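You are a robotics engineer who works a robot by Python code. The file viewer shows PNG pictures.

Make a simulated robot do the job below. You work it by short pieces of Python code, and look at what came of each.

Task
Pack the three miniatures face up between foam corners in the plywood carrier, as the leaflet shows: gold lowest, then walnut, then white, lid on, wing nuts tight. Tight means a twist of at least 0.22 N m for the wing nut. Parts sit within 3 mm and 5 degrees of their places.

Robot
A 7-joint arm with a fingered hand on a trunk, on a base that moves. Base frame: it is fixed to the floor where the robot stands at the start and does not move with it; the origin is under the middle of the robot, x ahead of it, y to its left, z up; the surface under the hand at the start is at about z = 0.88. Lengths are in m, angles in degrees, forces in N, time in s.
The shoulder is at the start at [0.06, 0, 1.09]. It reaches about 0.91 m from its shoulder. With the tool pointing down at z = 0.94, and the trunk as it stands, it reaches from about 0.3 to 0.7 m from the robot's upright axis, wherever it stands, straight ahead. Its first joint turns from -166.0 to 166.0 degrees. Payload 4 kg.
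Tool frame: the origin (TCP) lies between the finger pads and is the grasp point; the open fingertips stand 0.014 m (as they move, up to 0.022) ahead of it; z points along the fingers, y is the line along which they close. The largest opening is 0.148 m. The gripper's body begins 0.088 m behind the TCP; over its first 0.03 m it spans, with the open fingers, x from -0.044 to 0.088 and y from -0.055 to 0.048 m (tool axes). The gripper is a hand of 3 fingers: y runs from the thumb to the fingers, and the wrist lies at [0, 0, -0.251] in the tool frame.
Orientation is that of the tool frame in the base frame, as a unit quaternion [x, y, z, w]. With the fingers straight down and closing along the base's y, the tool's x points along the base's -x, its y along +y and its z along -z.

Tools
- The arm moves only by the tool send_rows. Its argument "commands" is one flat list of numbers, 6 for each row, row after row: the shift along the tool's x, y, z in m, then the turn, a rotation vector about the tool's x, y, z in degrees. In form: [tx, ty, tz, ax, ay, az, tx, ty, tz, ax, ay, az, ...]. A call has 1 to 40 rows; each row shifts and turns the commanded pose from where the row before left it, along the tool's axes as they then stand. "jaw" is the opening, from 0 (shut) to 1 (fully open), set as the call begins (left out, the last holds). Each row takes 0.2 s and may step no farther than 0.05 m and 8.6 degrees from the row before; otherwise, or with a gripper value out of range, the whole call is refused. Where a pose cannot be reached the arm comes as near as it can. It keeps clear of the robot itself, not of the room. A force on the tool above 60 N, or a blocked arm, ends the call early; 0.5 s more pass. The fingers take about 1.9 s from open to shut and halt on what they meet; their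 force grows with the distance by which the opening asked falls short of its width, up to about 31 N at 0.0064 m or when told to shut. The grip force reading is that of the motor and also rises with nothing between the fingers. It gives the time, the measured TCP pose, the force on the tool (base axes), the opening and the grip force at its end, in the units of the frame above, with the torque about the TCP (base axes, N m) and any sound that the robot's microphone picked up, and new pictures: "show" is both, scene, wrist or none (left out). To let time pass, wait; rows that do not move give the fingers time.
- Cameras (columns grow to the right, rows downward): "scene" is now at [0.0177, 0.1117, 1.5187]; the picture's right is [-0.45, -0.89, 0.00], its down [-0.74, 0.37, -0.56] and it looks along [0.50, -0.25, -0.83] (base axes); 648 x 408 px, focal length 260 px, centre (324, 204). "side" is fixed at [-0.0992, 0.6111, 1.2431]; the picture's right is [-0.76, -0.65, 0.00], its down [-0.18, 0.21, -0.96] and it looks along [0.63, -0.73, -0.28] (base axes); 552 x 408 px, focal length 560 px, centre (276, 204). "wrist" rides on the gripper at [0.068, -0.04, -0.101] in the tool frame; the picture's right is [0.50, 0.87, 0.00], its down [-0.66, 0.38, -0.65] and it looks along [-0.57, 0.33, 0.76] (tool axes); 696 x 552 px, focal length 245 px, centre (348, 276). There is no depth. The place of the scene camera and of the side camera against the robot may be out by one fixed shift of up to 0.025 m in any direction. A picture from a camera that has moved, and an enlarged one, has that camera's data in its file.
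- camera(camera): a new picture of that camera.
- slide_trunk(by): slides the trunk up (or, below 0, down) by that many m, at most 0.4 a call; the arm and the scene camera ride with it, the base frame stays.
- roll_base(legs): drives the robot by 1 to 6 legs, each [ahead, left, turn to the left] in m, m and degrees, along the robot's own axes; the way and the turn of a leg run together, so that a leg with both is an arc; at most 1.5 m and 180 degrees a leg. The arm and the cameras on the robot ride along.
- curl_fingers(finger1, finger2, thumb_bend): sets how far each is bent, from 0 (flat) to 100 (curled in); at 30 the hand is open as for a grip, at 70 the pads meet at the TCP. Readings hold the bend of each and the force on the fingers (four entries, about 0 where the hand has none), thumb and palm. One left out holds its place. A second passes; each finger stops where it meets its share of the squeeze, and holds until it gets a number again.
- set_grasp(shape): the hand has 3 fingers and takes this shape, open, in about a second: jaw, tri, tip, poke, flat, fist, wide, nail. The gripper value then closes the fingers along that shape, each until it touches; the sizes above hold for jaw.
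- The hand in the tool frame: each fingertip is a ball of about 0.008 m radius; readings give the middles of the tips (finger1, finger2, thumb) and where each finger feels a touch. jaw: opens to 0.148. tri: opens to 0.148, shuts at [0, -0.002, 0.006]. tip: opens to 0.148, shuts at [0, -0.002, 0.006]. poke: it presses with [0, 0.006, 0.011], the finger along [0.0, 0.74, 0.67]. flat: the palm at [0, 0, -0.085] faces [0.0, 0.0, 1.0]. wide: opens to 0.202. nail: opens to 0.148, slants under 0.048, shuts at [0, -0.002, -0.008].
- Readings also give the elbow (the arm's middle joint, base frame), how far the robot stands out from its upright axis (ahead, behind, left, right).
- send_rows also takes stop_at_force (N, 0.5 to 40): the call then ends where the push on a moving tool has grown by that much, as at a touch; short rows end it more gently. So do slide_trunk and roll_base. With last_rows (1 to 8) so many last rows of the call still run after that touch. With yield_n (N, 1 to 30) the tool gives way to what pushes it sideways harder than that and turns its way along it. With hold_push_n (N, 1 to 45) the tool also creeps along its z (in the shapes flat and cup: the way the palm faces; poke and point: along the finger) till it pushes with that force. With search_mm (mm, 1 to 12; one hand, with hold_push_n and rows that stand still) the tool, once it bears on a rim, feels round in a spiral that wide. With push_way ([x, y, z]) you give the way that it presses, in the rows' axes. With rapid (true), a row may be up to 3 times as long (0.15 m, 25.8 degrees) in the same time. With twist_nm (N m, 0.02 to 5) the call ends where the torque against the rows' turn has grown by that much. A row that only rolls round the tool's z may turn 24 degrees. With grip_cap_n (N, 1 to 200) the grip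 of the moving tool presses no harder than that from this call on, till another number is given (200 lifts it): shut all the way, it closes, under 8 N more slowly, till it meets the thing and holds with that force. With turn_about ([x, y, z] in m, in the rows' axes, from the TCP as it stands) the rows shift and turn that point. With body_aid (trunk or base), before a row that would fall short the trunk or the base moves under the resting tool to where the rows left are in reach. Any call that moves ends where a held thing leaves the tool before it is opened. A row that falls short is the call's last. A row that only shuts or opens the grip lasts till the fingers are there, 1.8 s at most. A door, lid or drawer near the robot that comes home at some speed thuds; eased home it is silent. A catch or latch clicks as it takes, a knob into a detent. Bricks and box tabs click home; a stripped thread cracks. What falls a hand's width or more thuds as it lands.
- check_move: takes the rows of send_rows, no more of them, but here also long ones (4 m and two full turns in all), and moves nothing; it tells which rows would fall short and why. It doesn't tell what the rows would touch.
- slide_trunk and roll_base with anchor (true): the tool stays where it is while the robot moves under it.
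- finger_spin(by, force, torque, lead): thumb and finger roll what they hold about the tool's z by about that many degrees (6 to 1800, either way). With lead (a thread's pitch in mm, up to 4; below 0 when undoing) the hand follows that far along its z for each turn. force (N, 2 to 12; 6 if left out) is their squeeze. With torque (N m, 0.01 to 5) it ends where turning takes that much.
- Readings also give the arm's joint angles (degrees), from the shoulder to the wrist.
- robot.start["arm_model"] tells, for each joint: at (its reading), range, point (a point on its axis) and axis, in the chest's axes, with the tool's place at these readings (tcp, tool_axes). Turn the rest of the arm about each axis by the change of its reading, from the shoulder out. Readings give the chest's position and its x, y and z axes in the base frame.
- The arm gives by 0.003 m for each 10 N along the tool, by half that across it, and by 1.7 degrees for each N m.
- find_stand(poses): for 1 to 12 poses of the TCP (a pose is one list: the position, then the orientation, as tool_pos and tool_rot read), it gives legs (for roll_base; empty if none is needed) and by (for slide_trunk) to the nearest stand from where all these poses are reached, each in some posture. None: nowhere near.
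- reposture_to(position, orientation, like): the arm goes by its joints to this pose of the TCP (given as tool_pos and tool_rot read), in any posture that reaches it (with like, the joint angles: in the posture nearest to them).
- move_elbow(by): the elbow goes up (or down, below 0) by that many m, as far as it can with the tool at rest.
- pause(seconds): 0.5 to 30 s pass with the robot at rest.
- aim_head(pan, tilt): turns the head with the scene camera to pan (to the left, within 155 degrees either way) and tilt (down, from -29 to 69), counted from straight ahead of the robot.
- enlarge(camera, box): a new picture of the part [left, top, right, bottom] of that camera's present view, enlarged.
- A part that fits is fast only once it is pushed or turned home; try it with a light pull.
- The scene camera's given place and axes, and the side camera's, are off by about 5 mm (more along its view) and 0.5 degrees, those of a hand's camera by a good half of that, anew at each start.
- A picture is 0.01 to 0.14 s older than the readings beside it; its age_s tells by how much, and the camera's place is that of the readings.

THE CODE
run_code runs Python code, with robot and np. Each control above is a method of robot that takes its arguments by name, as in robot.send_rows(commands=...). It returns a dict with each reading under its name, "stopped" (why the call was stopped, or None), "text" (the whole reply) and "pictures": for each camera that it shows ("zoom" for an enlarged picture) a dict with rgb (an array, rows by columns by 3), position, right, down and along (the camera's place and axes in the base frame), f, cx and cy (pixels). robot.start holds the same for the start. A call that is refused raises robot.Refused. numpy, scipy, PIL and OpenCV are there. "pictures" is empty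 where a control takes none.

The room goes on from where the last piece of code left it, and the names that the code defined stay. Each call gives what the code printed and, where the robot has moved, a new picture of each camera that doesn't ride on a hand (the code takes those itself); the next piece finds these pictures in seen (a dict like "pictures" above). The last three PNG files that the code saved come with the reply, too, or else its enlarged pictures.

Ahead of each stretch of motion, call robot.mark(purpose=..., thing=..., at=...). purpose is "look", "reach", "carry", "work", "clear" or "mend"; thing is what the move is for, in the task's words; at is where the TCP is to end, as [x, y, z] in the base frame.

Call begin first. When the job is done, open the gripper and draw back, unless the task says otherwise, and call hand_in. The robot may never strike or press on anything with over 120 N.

Request:
begin()

```text
The code runs in /workdir/runs/start0.
time_s: 0.0
tool_pos: [0.2941, -0.2646, 1.122]
tool_rot: [-0.001, 1.0, 0.0, 0.0]
ft_force: [0.6, -0.5, -0.8]
wrist_torque: [0.0, -0.01, 0.03]
finger_gap: 0.1479
gripper_force: 0.1
shape: jaw
bend: [30.0, 30.0, 30.0]
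finger forces: [0.0, 0.1, 0.1, 0.0, 0.1, 0.0]
fingertips: [[0.0703, 0.0412, 0.0062], [-0.0707, 0.0409, 0.0061], [0.0002, -0.0819, 0.0051]]
joint angles: [-53.7, -32.2, -75.7, 106.7, -31.3, 83.3, -105.4]
elbow: [-0.0142, -0.1585, 1.3812]
trunk travel left (down, up): [-0.525, 0.065]
robot x, y, heading: [0.0011, 0.0025, -0.1]
stands out: [0.378, 0.285, 0.307, 0.355]
chest position: [-0.0012, 0.0006, 1.0894]
chest axes: [[1.0, 0.0, 0.0], [0.0, 1.0, 0.0], [0.0, 0.0, 1.0]]
head pan, tilt: [-26.7, 55.9]
at 0 s; pictures: scene, side
```

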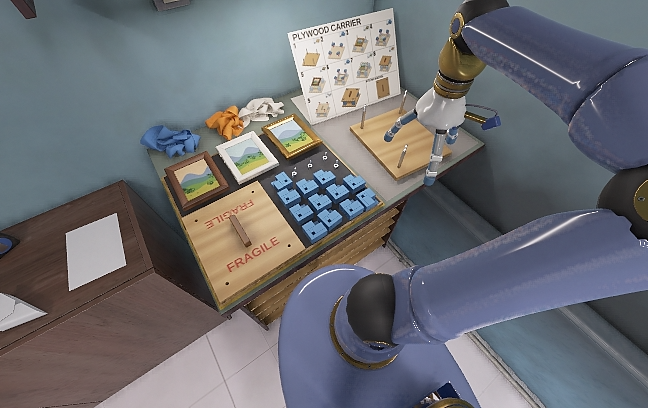

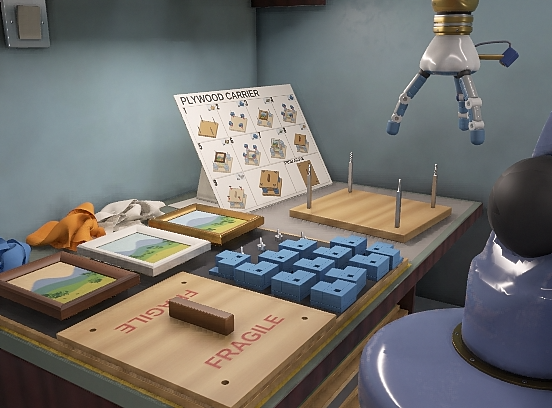

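```python
from PIL import Image
print(robot.start.keys())
print(robot.start['text'] if 'text' in robot.start else '')
print(robot.start['arm_model'])
r=robot.enlarge(camera='scene',box=[280,0,410,130])
Image.fromarray(r['pictures']['zoom']['rgb']).save('leaf_scene.png')
print({k:v for k,v in r['pictures']['zoom'].items() if k!='rgb'}, r['pictures']['zoom']['rgb'].shape)
r=robot.enlarge(camera='side',box=[170,80,340,215])
Image.fromarray(r['pictures']['zoom']['rgb']).save('leaf_side.png')
```

```text
dict_keys(['stopped', 'text', 'time_s', 'tool_pos', 'tool_rot', 'ft_force', 'wrist_torque', 'finger_gap', 'gripper_force', 'shape', 'bend', 'finger forces', 'fingertips', 'joint angles', 'elbow', 'trunk travel left (down, up)', 'robot x, y, heading', 'stands out', 'chest position', 'chest axes', 'head pan, tilt', 'pictures', 'arm_model'])
time_s: 0.0
tool_pos: [0.2941, -0.2646, 1.122]
tool_rot: [-0.001, 1.0, 0.0, 0.0]
ft_force: [0.6, -0.5, -0.8]
wrist_torque: [0.0, -0.01, 0.03]
finger_gap: 0.1479
gripper_force: 0.1
shape: jaw
bend: [30.0, 30.0, 30.0]
finger forces: [0.0, 0.1, 0.1, 0.0, 0.1, 0.0]
fingertips: [[0.0703, 0.0412, 0.0062], [-0.0707, 0.0409, 0.0061], [0.0002, -0.0819, 0.0051]]
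joint angles: [-53.7, -32.2, -75.7, 106.7, -31.3, 83.3, -105.4]
elbow: [-0.0142, -0.1585, 1.3812]
trunk travel left (down, up): [-0.525, 0.065]
robot x, y, heading: [0.0011, 0.0025, -0.1]
stands out: [0.378, 0.285, 0.307, 0.355]
chest position: [-0.0012, 0.0006, 1.0894]
chest axes: [[1.0, 0.0, 0.0], [0.0, 1.0, 0.0], [0.0, 0.0, 1.0]]
head pan, tilt: [-26.7, 55.9]
{'at': [-53.73, -32.21, -75.71, 106.69, -31.34, 83.28, -105.44], 'range': [[-164.0, 164.0], [-84.0, 118.0], [-147.0, 147.0], [2.0, 147.0], [-164.0, 164.0], [-115.0, 115.0], [-172.0, 172.0]], 'point': [[0.06, 0.0, -0.1617], [0.06, 0.0, 0.0002], [0.0282, -0.0434, 0.0856], [-0.0131, -0.1594, 0.2898], [0.0845, -0.206, 0.3087], [0.295, -0.2642, 0.283], [0.295, -0.2642, 0.213]], 'axis': [[0.0, 0.0, -1.0], [-0.8062, 0.5916, 0.0], [-0.3153, -0.4297, 0.8461], [0.286, 0.8071, 0.5165], [0.9573, -0.2644, -0.117], [0.2662, 0.9639, -0.0001], [0.0, -0.0001, -1.0]], 'slides': [False, False, False, False, False, False, False], 'tcp': [0.295, -0.2642, 0.0323], 'tool_axes': [[-1.0, 0.0001, 0.0], [0.0001, 1.0, -0.0001], [0.0, -0.0001, -1.0]]}
{'position': array([0.0177, 0.1117, 1.5187]), 'right': array([-0.4499, -0.8931,  0.    ]), 'down': array([-0.7397,  0.3727, -0.5603]), 'along': array([ 0.5004, -0.2521, -0.8283]), 'f': 817.6, 'cx': 258.1, 'cy': 640.2, 'age_s': 0.078} (408, 648, 3)
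at 0 s; pictures: leaf_scene.png, leaf_side.png
```

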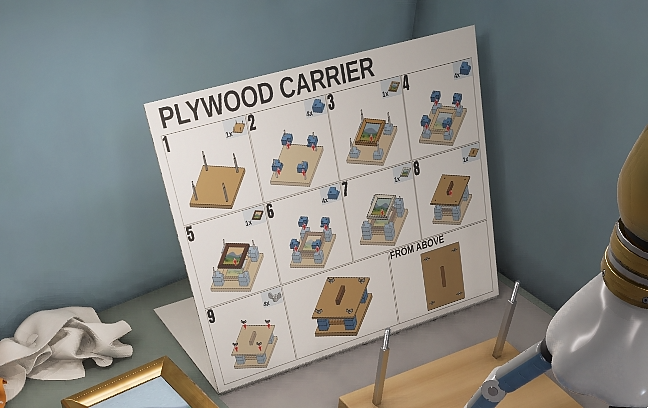

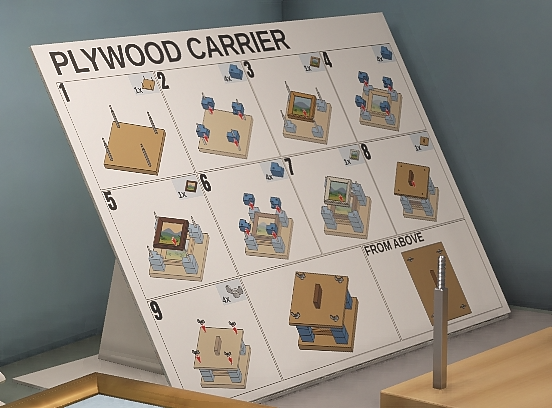

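```python
def zoom(cam,box,name=None):
    r=robot.enlarge(camera=cam,box=box)
    p=r['pictures']['zoom']
    if name: Image.fromarray(p['rgb']).save(name)
    return p
def up(p,name,s=2):
    im=Image.fromarray(p['rgb']); im.resize((im.width*s,im.height*s),Image.LANCZOS).save(name)
p=zoom('side',[190,95,275,158]);up(p,'a.png')
p=zoom('side',[245,90,320,146]);up(p,'b.png')
p=zoom('side',[205,135,320,210]);up(p,'c.png')
```

```text
at 0 s; pictures: a.png, b.png, c.png
```

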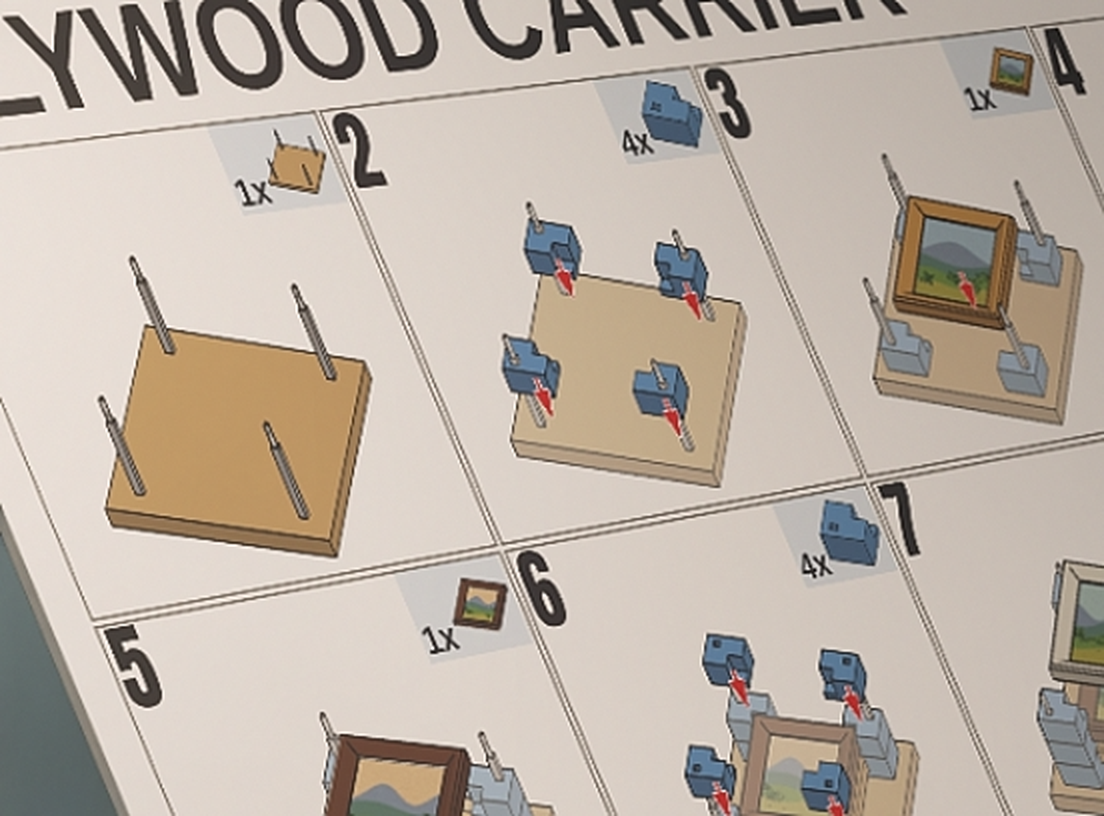

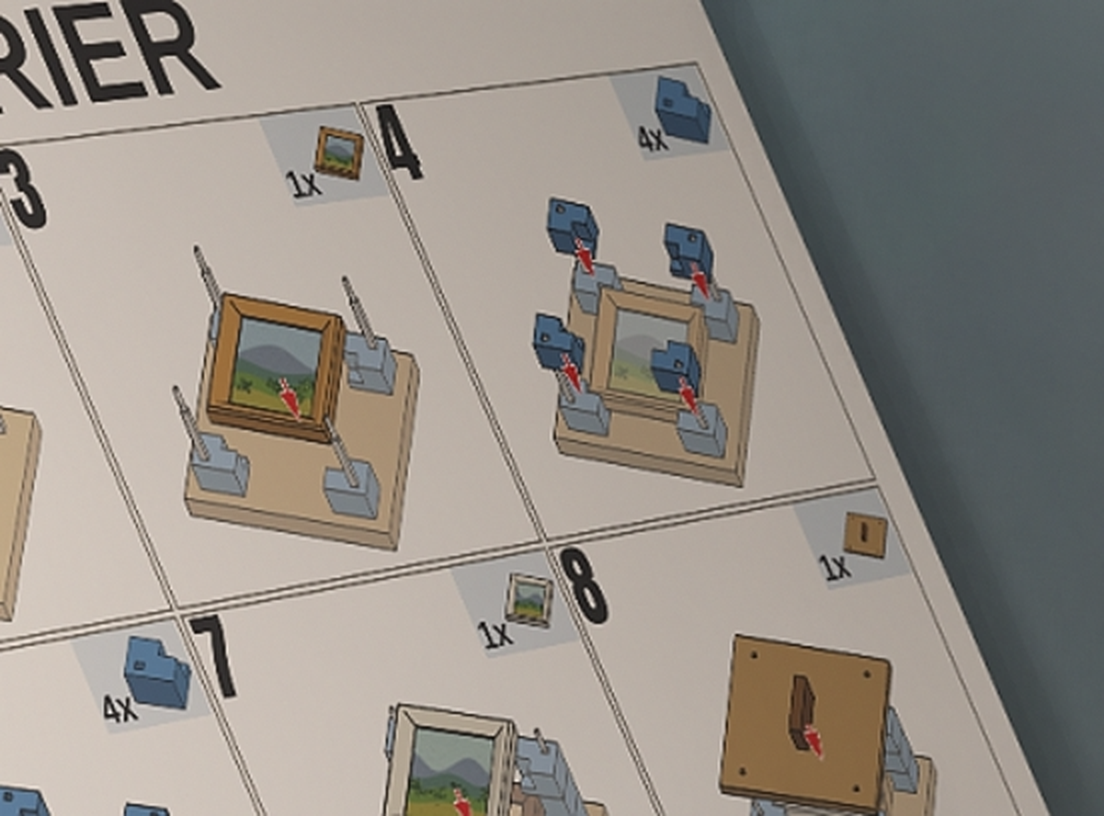

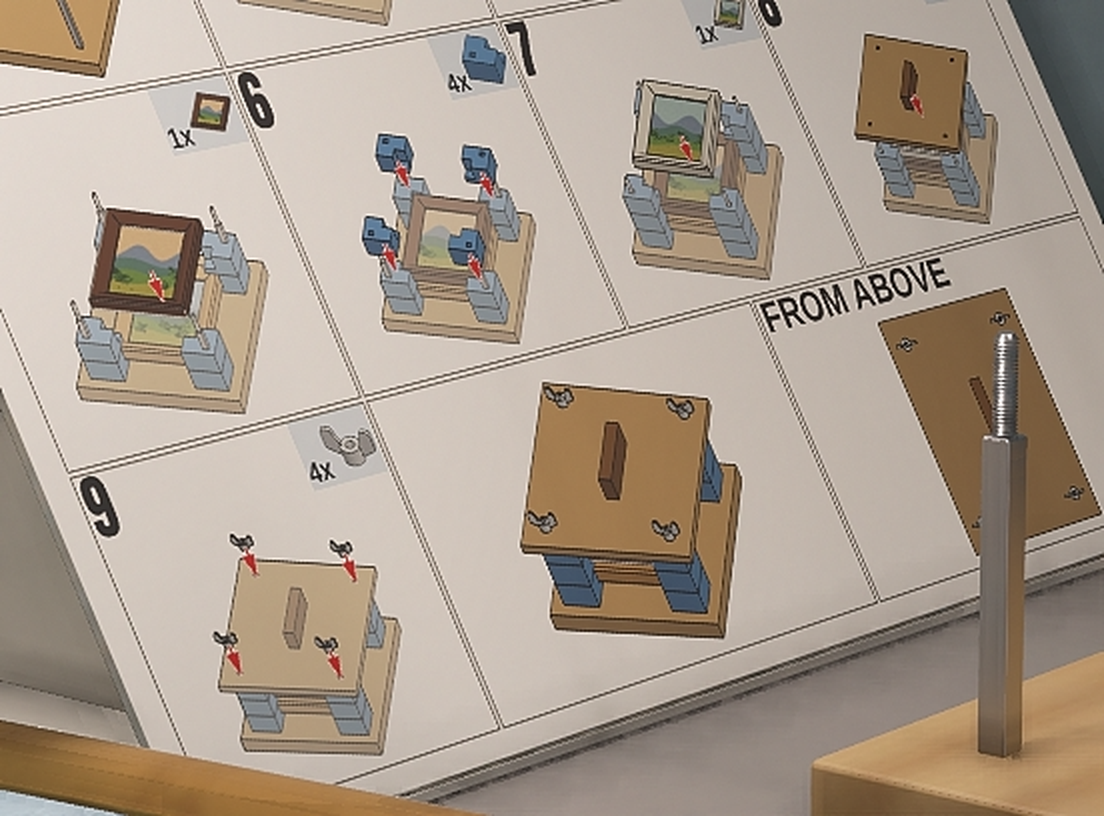

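```python
p=zoom('scene',[265,148,395,248]);up(p,'a.png')
p=zoom('side',[200,215,410,325]);up(p,'b.png')
p=zoom('side',[280,140,470,250]);up(p,'c.png')
```

```text
at 0 s; pictures: a.png, b.png, c.png
```

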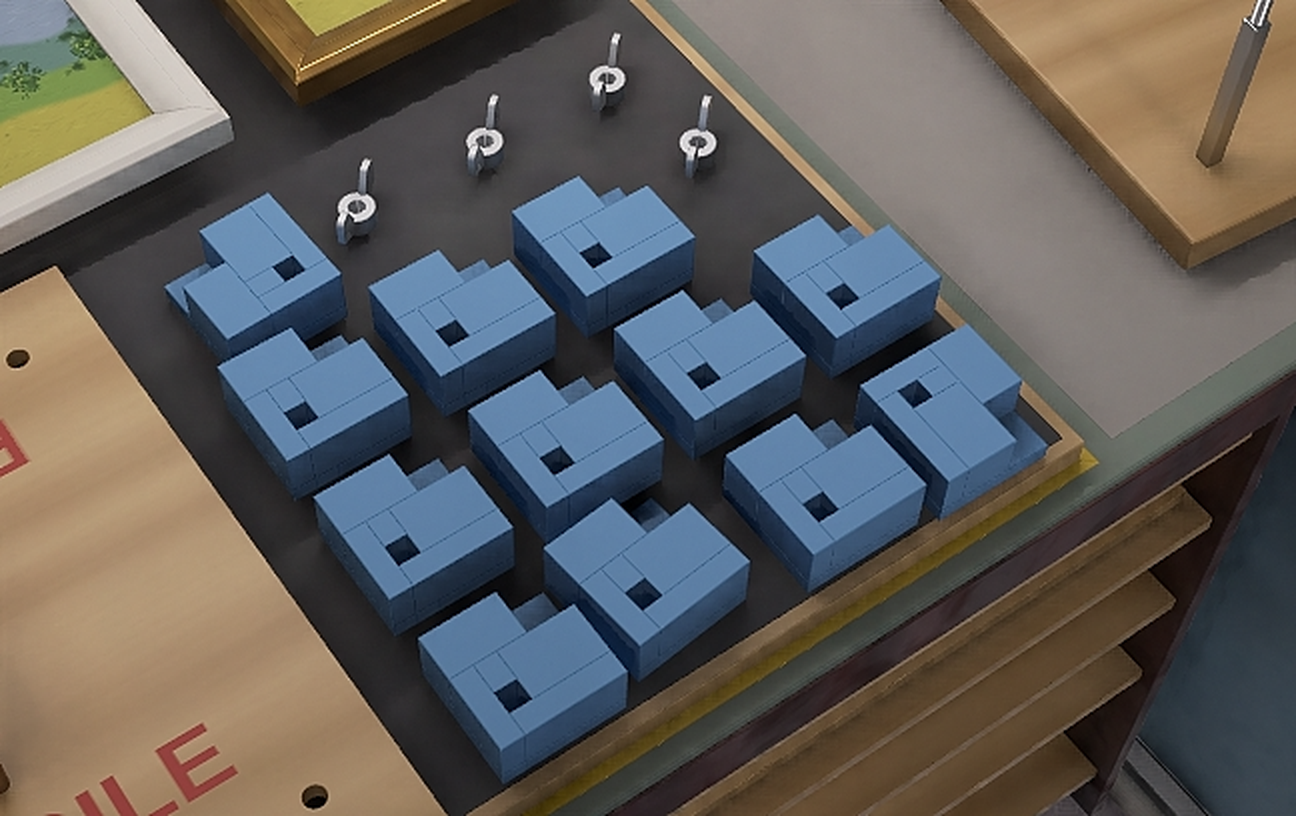

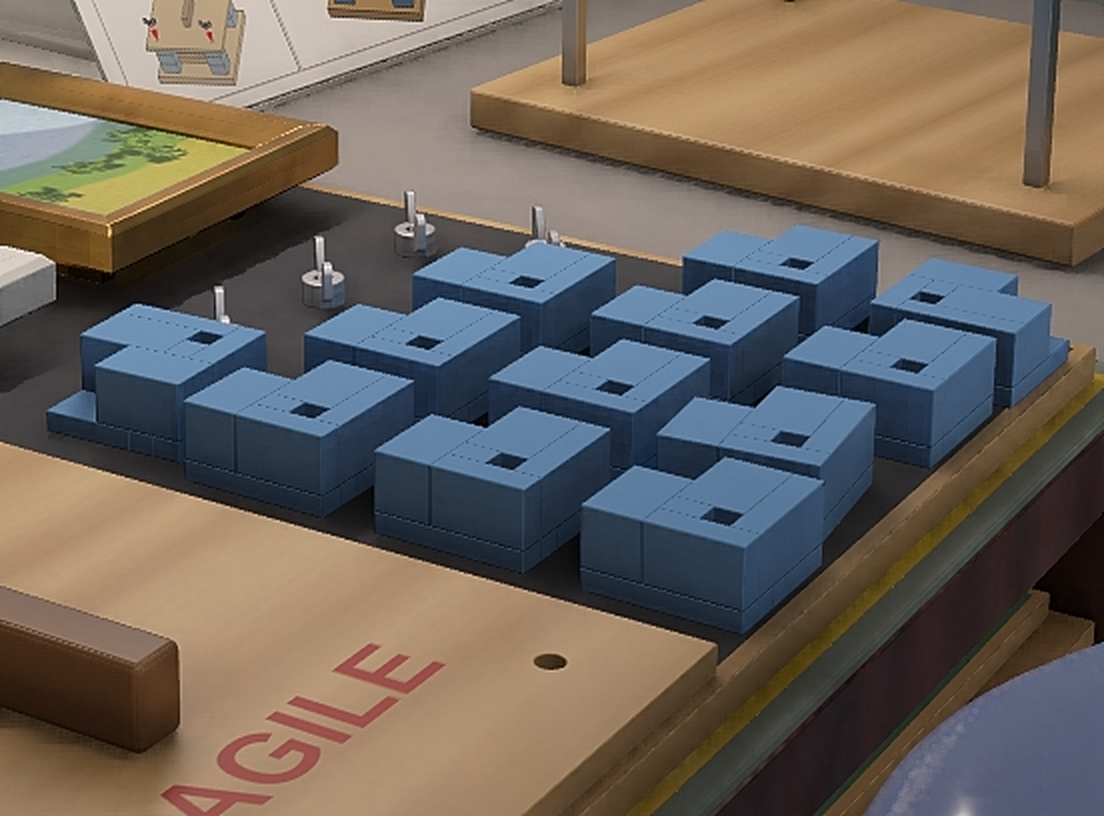

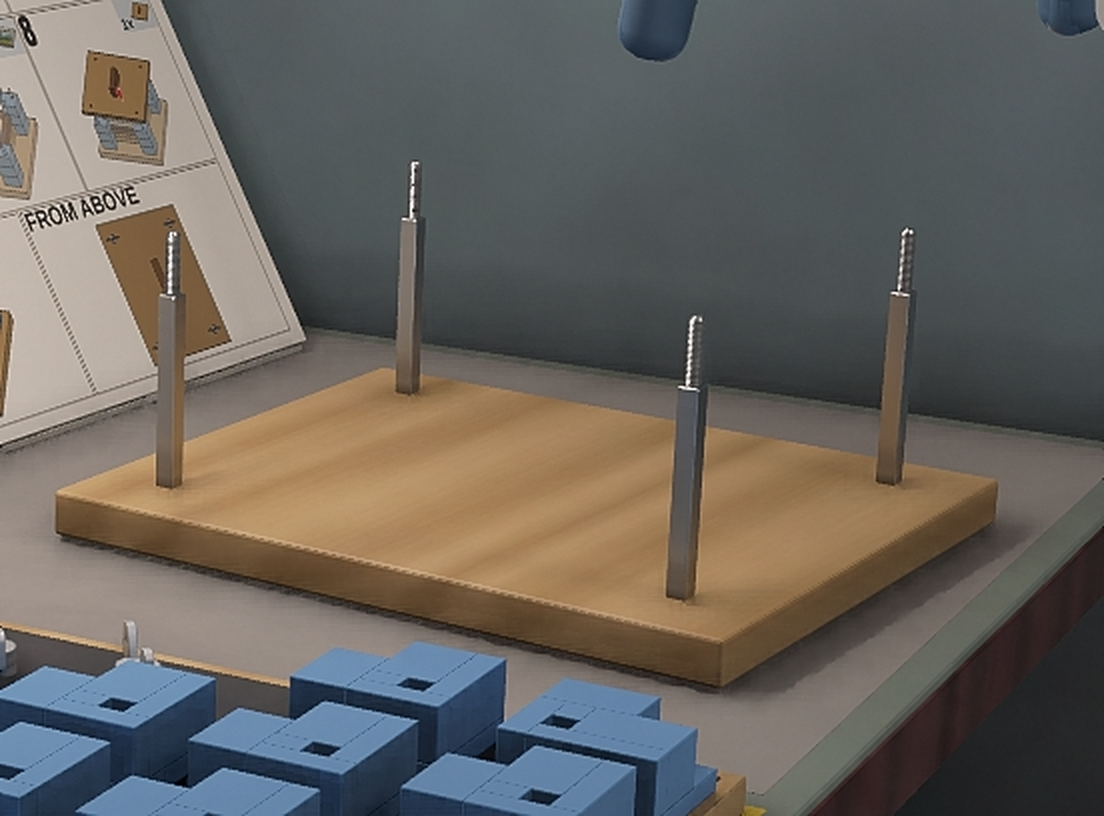

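```python
p=zoom('scene',[155,105,330,215]);up(p,'a.png')
p=zoom('side',[0,195,280,330]);up(p,'b.png')
p=zoom('scene',[340,85,490,190]);up(p,'c.png')
r=robot.camera(camera='wrist'); print({k:v for k,v in r['pictures']['wrist'].items() if k!='rgb'})
W0=r['pictures']['wrist']
```

```text
{'position': array([ 0.2259, -0.3042,  1.2251]), 'right': array([-5.001e-01,  8.660e-01, -1.000e-04]), 'down': array([0.6547, 0.3783, 0.6544]), 'along': array([ 0.5666,  0.3272, -0.7562]), 'f': 244.7, 'cx': 348.0, 'cy': 276.0, 'age_s': 0.078}
at 0 s; pictures: a.png, b.png, c.png
```

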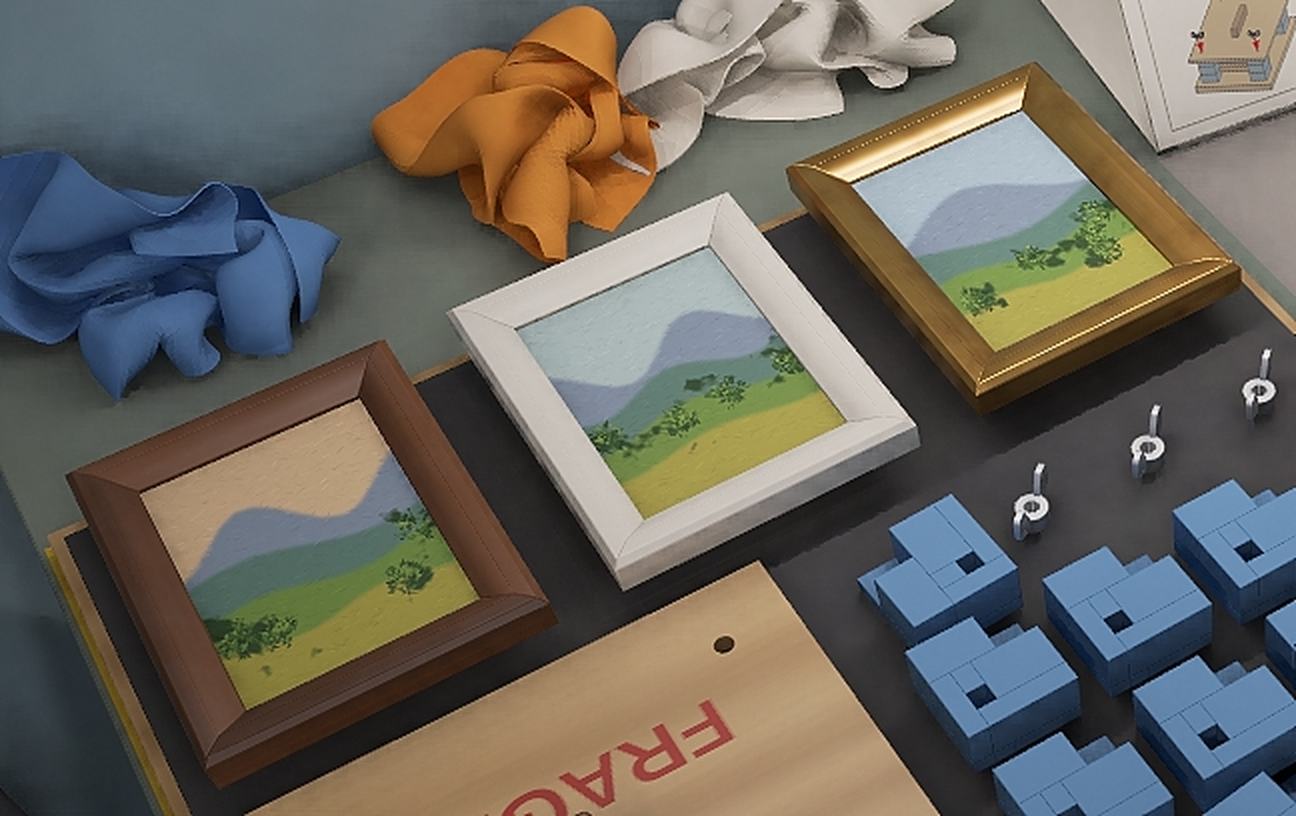

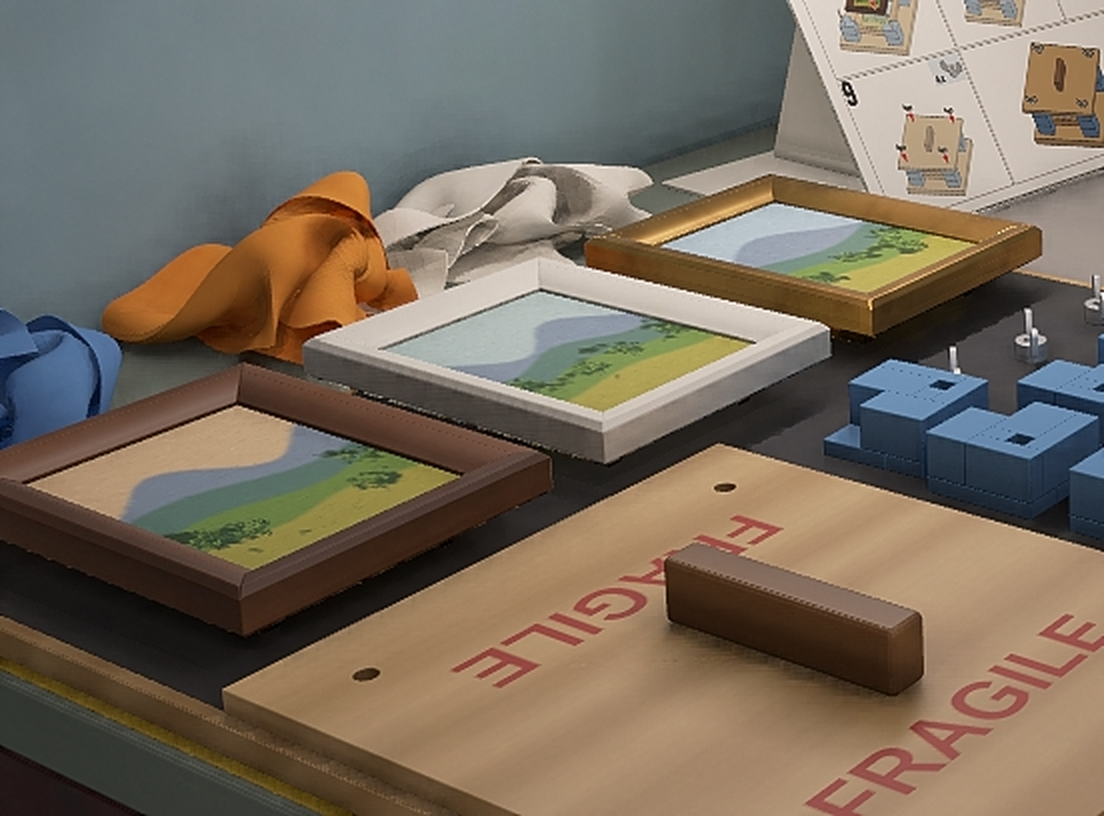

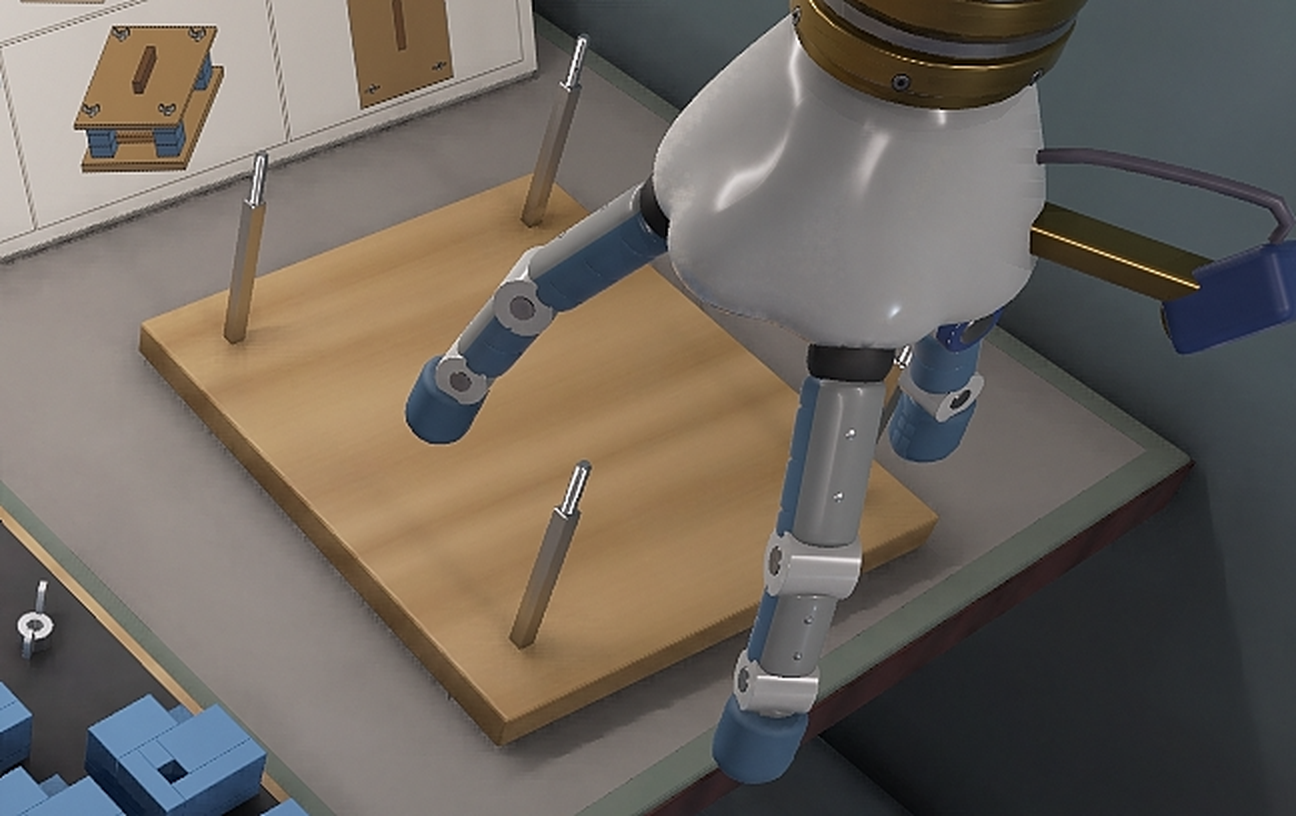

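```python
up(W0,'a.png',2)
p=zoom('scene',[170,170,330,320]);up(p,'b.png')
p=zoom('side',[40,260,350,408]);up(p,'c.png')
for c in ('scene','side'): print({k:v for k,v in robot.start['pictures'][c].items() if k!='rgb'})
```

```text
{'position': array([0.0177, 0.1117, 1.5187]), 'right': array([-0.4499, -0.8931,  0.    ]), 'down': array([-0.7397,  0.3727, -0.5603]), 'along': array([ 0.5004, -0.2521, -0.8283]), 'f': 260.5, 'cx': 324.0, 'cy': 204.0, 'age_s': 0.078}
{'position': array([-0.0992,  0.6111,  1.2431]), 'right': array([-0.7578, -0.6525,  0.    ]), 'down': array([-0.1831,  0.2127, -0.9598]), 'along': array([ 0.6262, -0.7274, -0.2806]), 'f': 560.5, 'cx': 276.0, 'cy': 204.0, 'age_s': 0.093}
at 0 s; pictures: a.png, b.png, c.png
```

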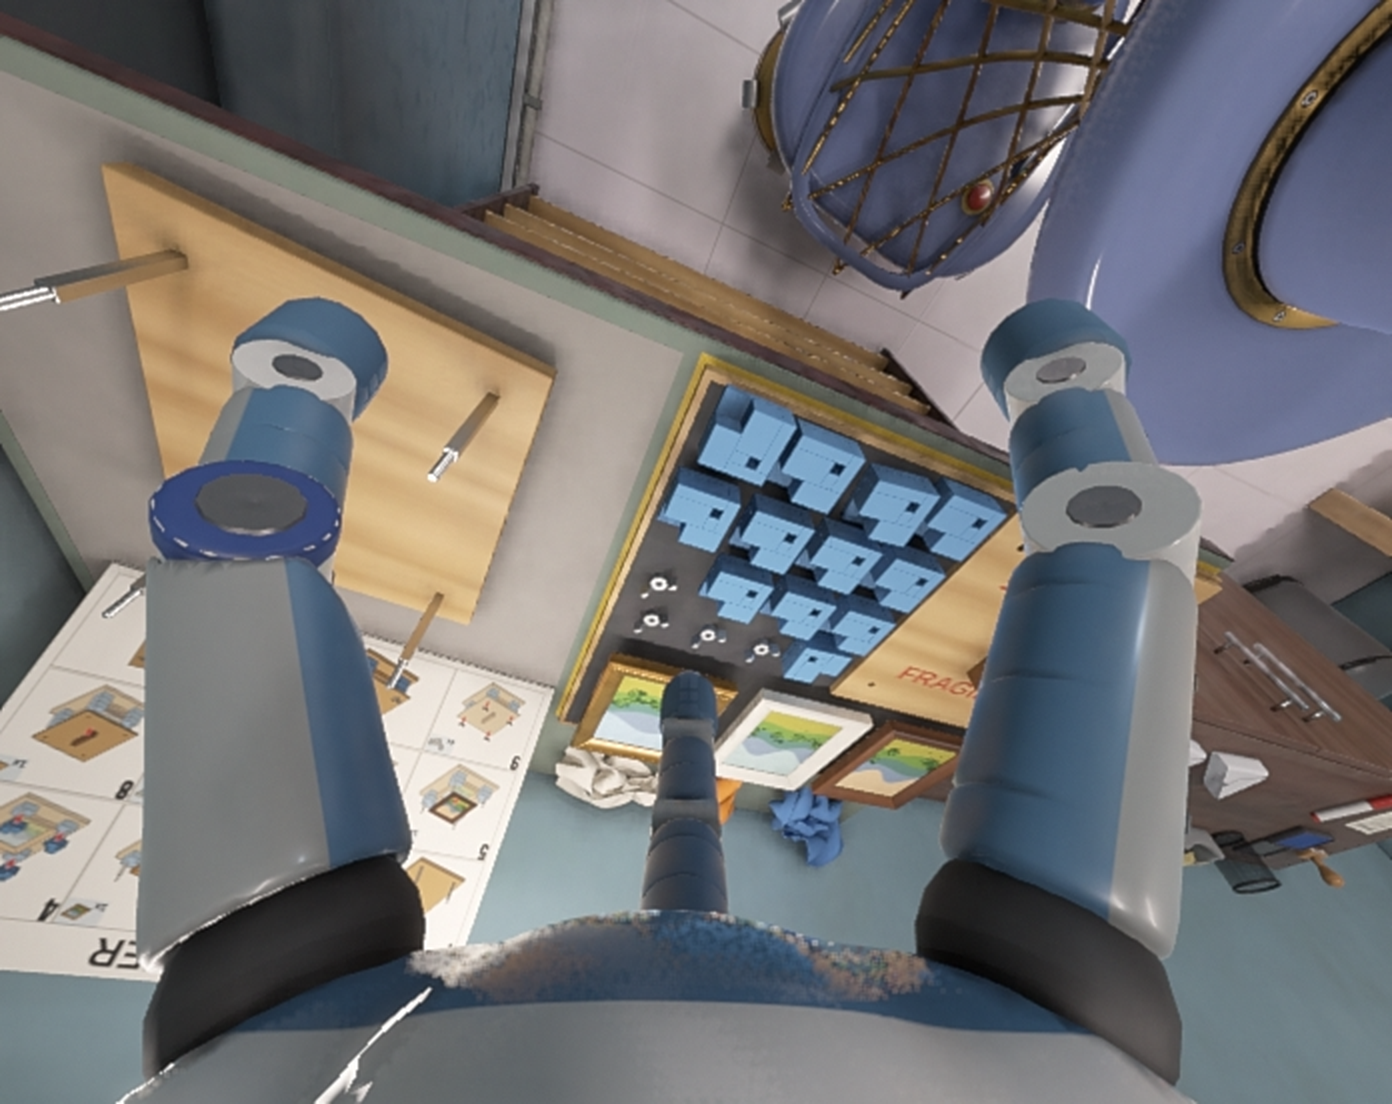

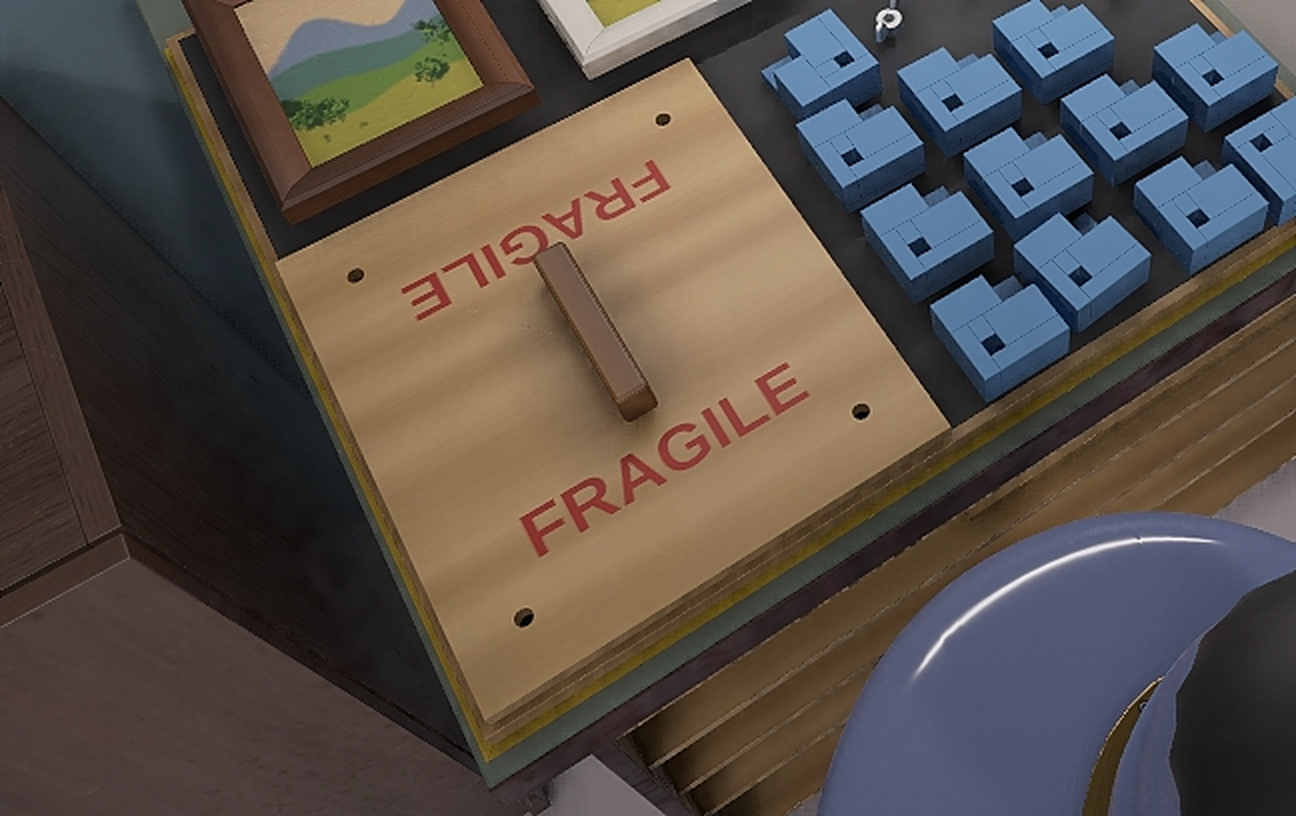

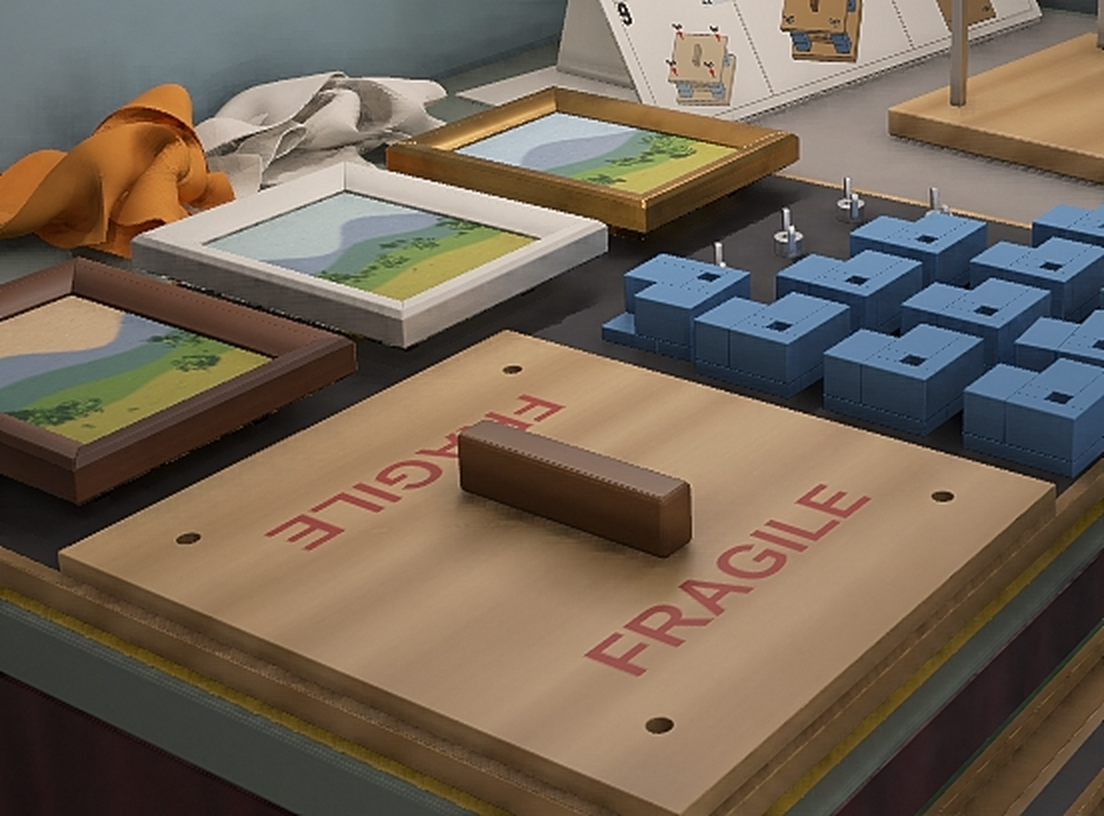

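```python
import cv2, pickle, time
from scipy.spatial.transform import Rotation as Rot
from scipy.optimize import least_squares
SZ={'scene':(648,408),'side':(552,408),'wrist':(696,552)}
def mosaic(cam,box,S=6):
    W,H=SZ[cam]; tw,th=W/S,H/S
    l,t,r,b=box
    nx=int(np.ceil((r-l)/tw)); ny=int(np.ceil((b-t)/th))
    l=min(l,W-nx*tw); t=min(t,H-ny*th); l=max(l,0); t=max(t,0)
    big=np.zeros((ny*H,nx*W,3),np.uint8); out=None
    for j in range(ny):
        for i in range(nx):
            p=robot.enlarge(camera=cam,box=[l+i*tw,t+j*th,l+(i+1)*tw,t+(j+1)*th])['pictures']['zoom']
            big[j*H:(j+1)*H,i*W:(i+1)*W]=p['rgb']
            if out is None: out=dict(p)
            else:
                d=(p['cx']+i*W-out['cx'],p['cy']+j*H-out['cy'],p['f']-out['f'])
                if max(abs(np.array(d)))>0.35: print('mosaic mismatch',i,j,d)
    out['rgb']=big; out['cam']=cam
    return out
t0=time.time()
SC0=mosaic('scene',[150,70,500,330])
SD0=mosaic('side',[0,0,552,408])
WR0=mosaic('wrist',[0,60,580,420])
print(time.time()-t0)
for m in (SC0,SD0,WR0): print(m['rgb'].shape,m['f'],m['cx'],m['cy'])
pickle.dump((SC0,SD0,WR0),open('m0.pkl','wb'))
def crop(m,box,name,s=1,pts=None,grid=True,segs=None):
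    l,t,r,b=[int(v) for v in box]
    H,W=m['rgb'].shape[:2]; l=max(l,0);t=max(t,0);r=min(r,W);b=min(b,H)
    im=cv2.resize(m['rgb'][t:b,l:r],None,fx=s,fy=s,interpolation=cv2.INTER_CUBIC).copy()
    if grid:
        st=100 if (r-l)>500 else (50 if (r-l)>200 else 20)
        for x in range((l//st+1)*st,r,st):
            X=int((x-l)*s); cv2.line(im,(X,0),(X,8),(255,255,0),1); cv2.putText(im,str(x),(X-14,22),0,0.4,(255,255,0),1)
        for y in range((t//st+1)*st,b,st):
            Y=int((y-t)*s); cv2.line(im,(0,Y),(8,Y),(255,255,0),1); cv2.putText(im,str(y),(10,Y+4),0,0.4,(255,255,0),1)
    f=lambda q:(int(round(((q[0]-l)*s-0.5)*16)),int(round(((q[1]-t)*s-0.5)*16)))
    if segs is not None:
        for a,b_ in segs:
            if np.all(np.abs(a)<2e4) and np.all(np.abs(b_)<2e4): cv2.line(im,f(a),f(b_),(255,0,0),1,cv2.LINE_AA,4)
    if pts is not None:
        for q in pts:
            if np.all(np.abs(q)<2e4): cv2.circle(im,f(q),40,(255,0,255),1,cv2.LINE_AA,4)
    if name: Image.fromarray(im).save(name)
    return im
Image.fromarray(cv2.resize(SC0['rgb'],None,fx=.5,fy=.5,interpolation=cv2.INTER_AREA)).save('a.png')
Image.fromarray(cv2.resize(SD0['rgb'],None,fx=.5,fy=.5,interpolation=cv2.INTER_AREA)).save('b.png')
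Image.fromarray(cv2.resize(WR0['rgb'],None,fx=.5,fy=.5,interpolation=cv2.INTER_AREA)).save('c.png')
```

```text
40.01396918296814
(1632, 2592, 3) 1563.0 1044.0 804.0
(2448, 3312, 3) 3362.9 1656.0 1224.0
(2208, 3480, 3) 1468.1 2088.0 1296.0
at 0 s; pictures: a.png, b.png, c.png
```

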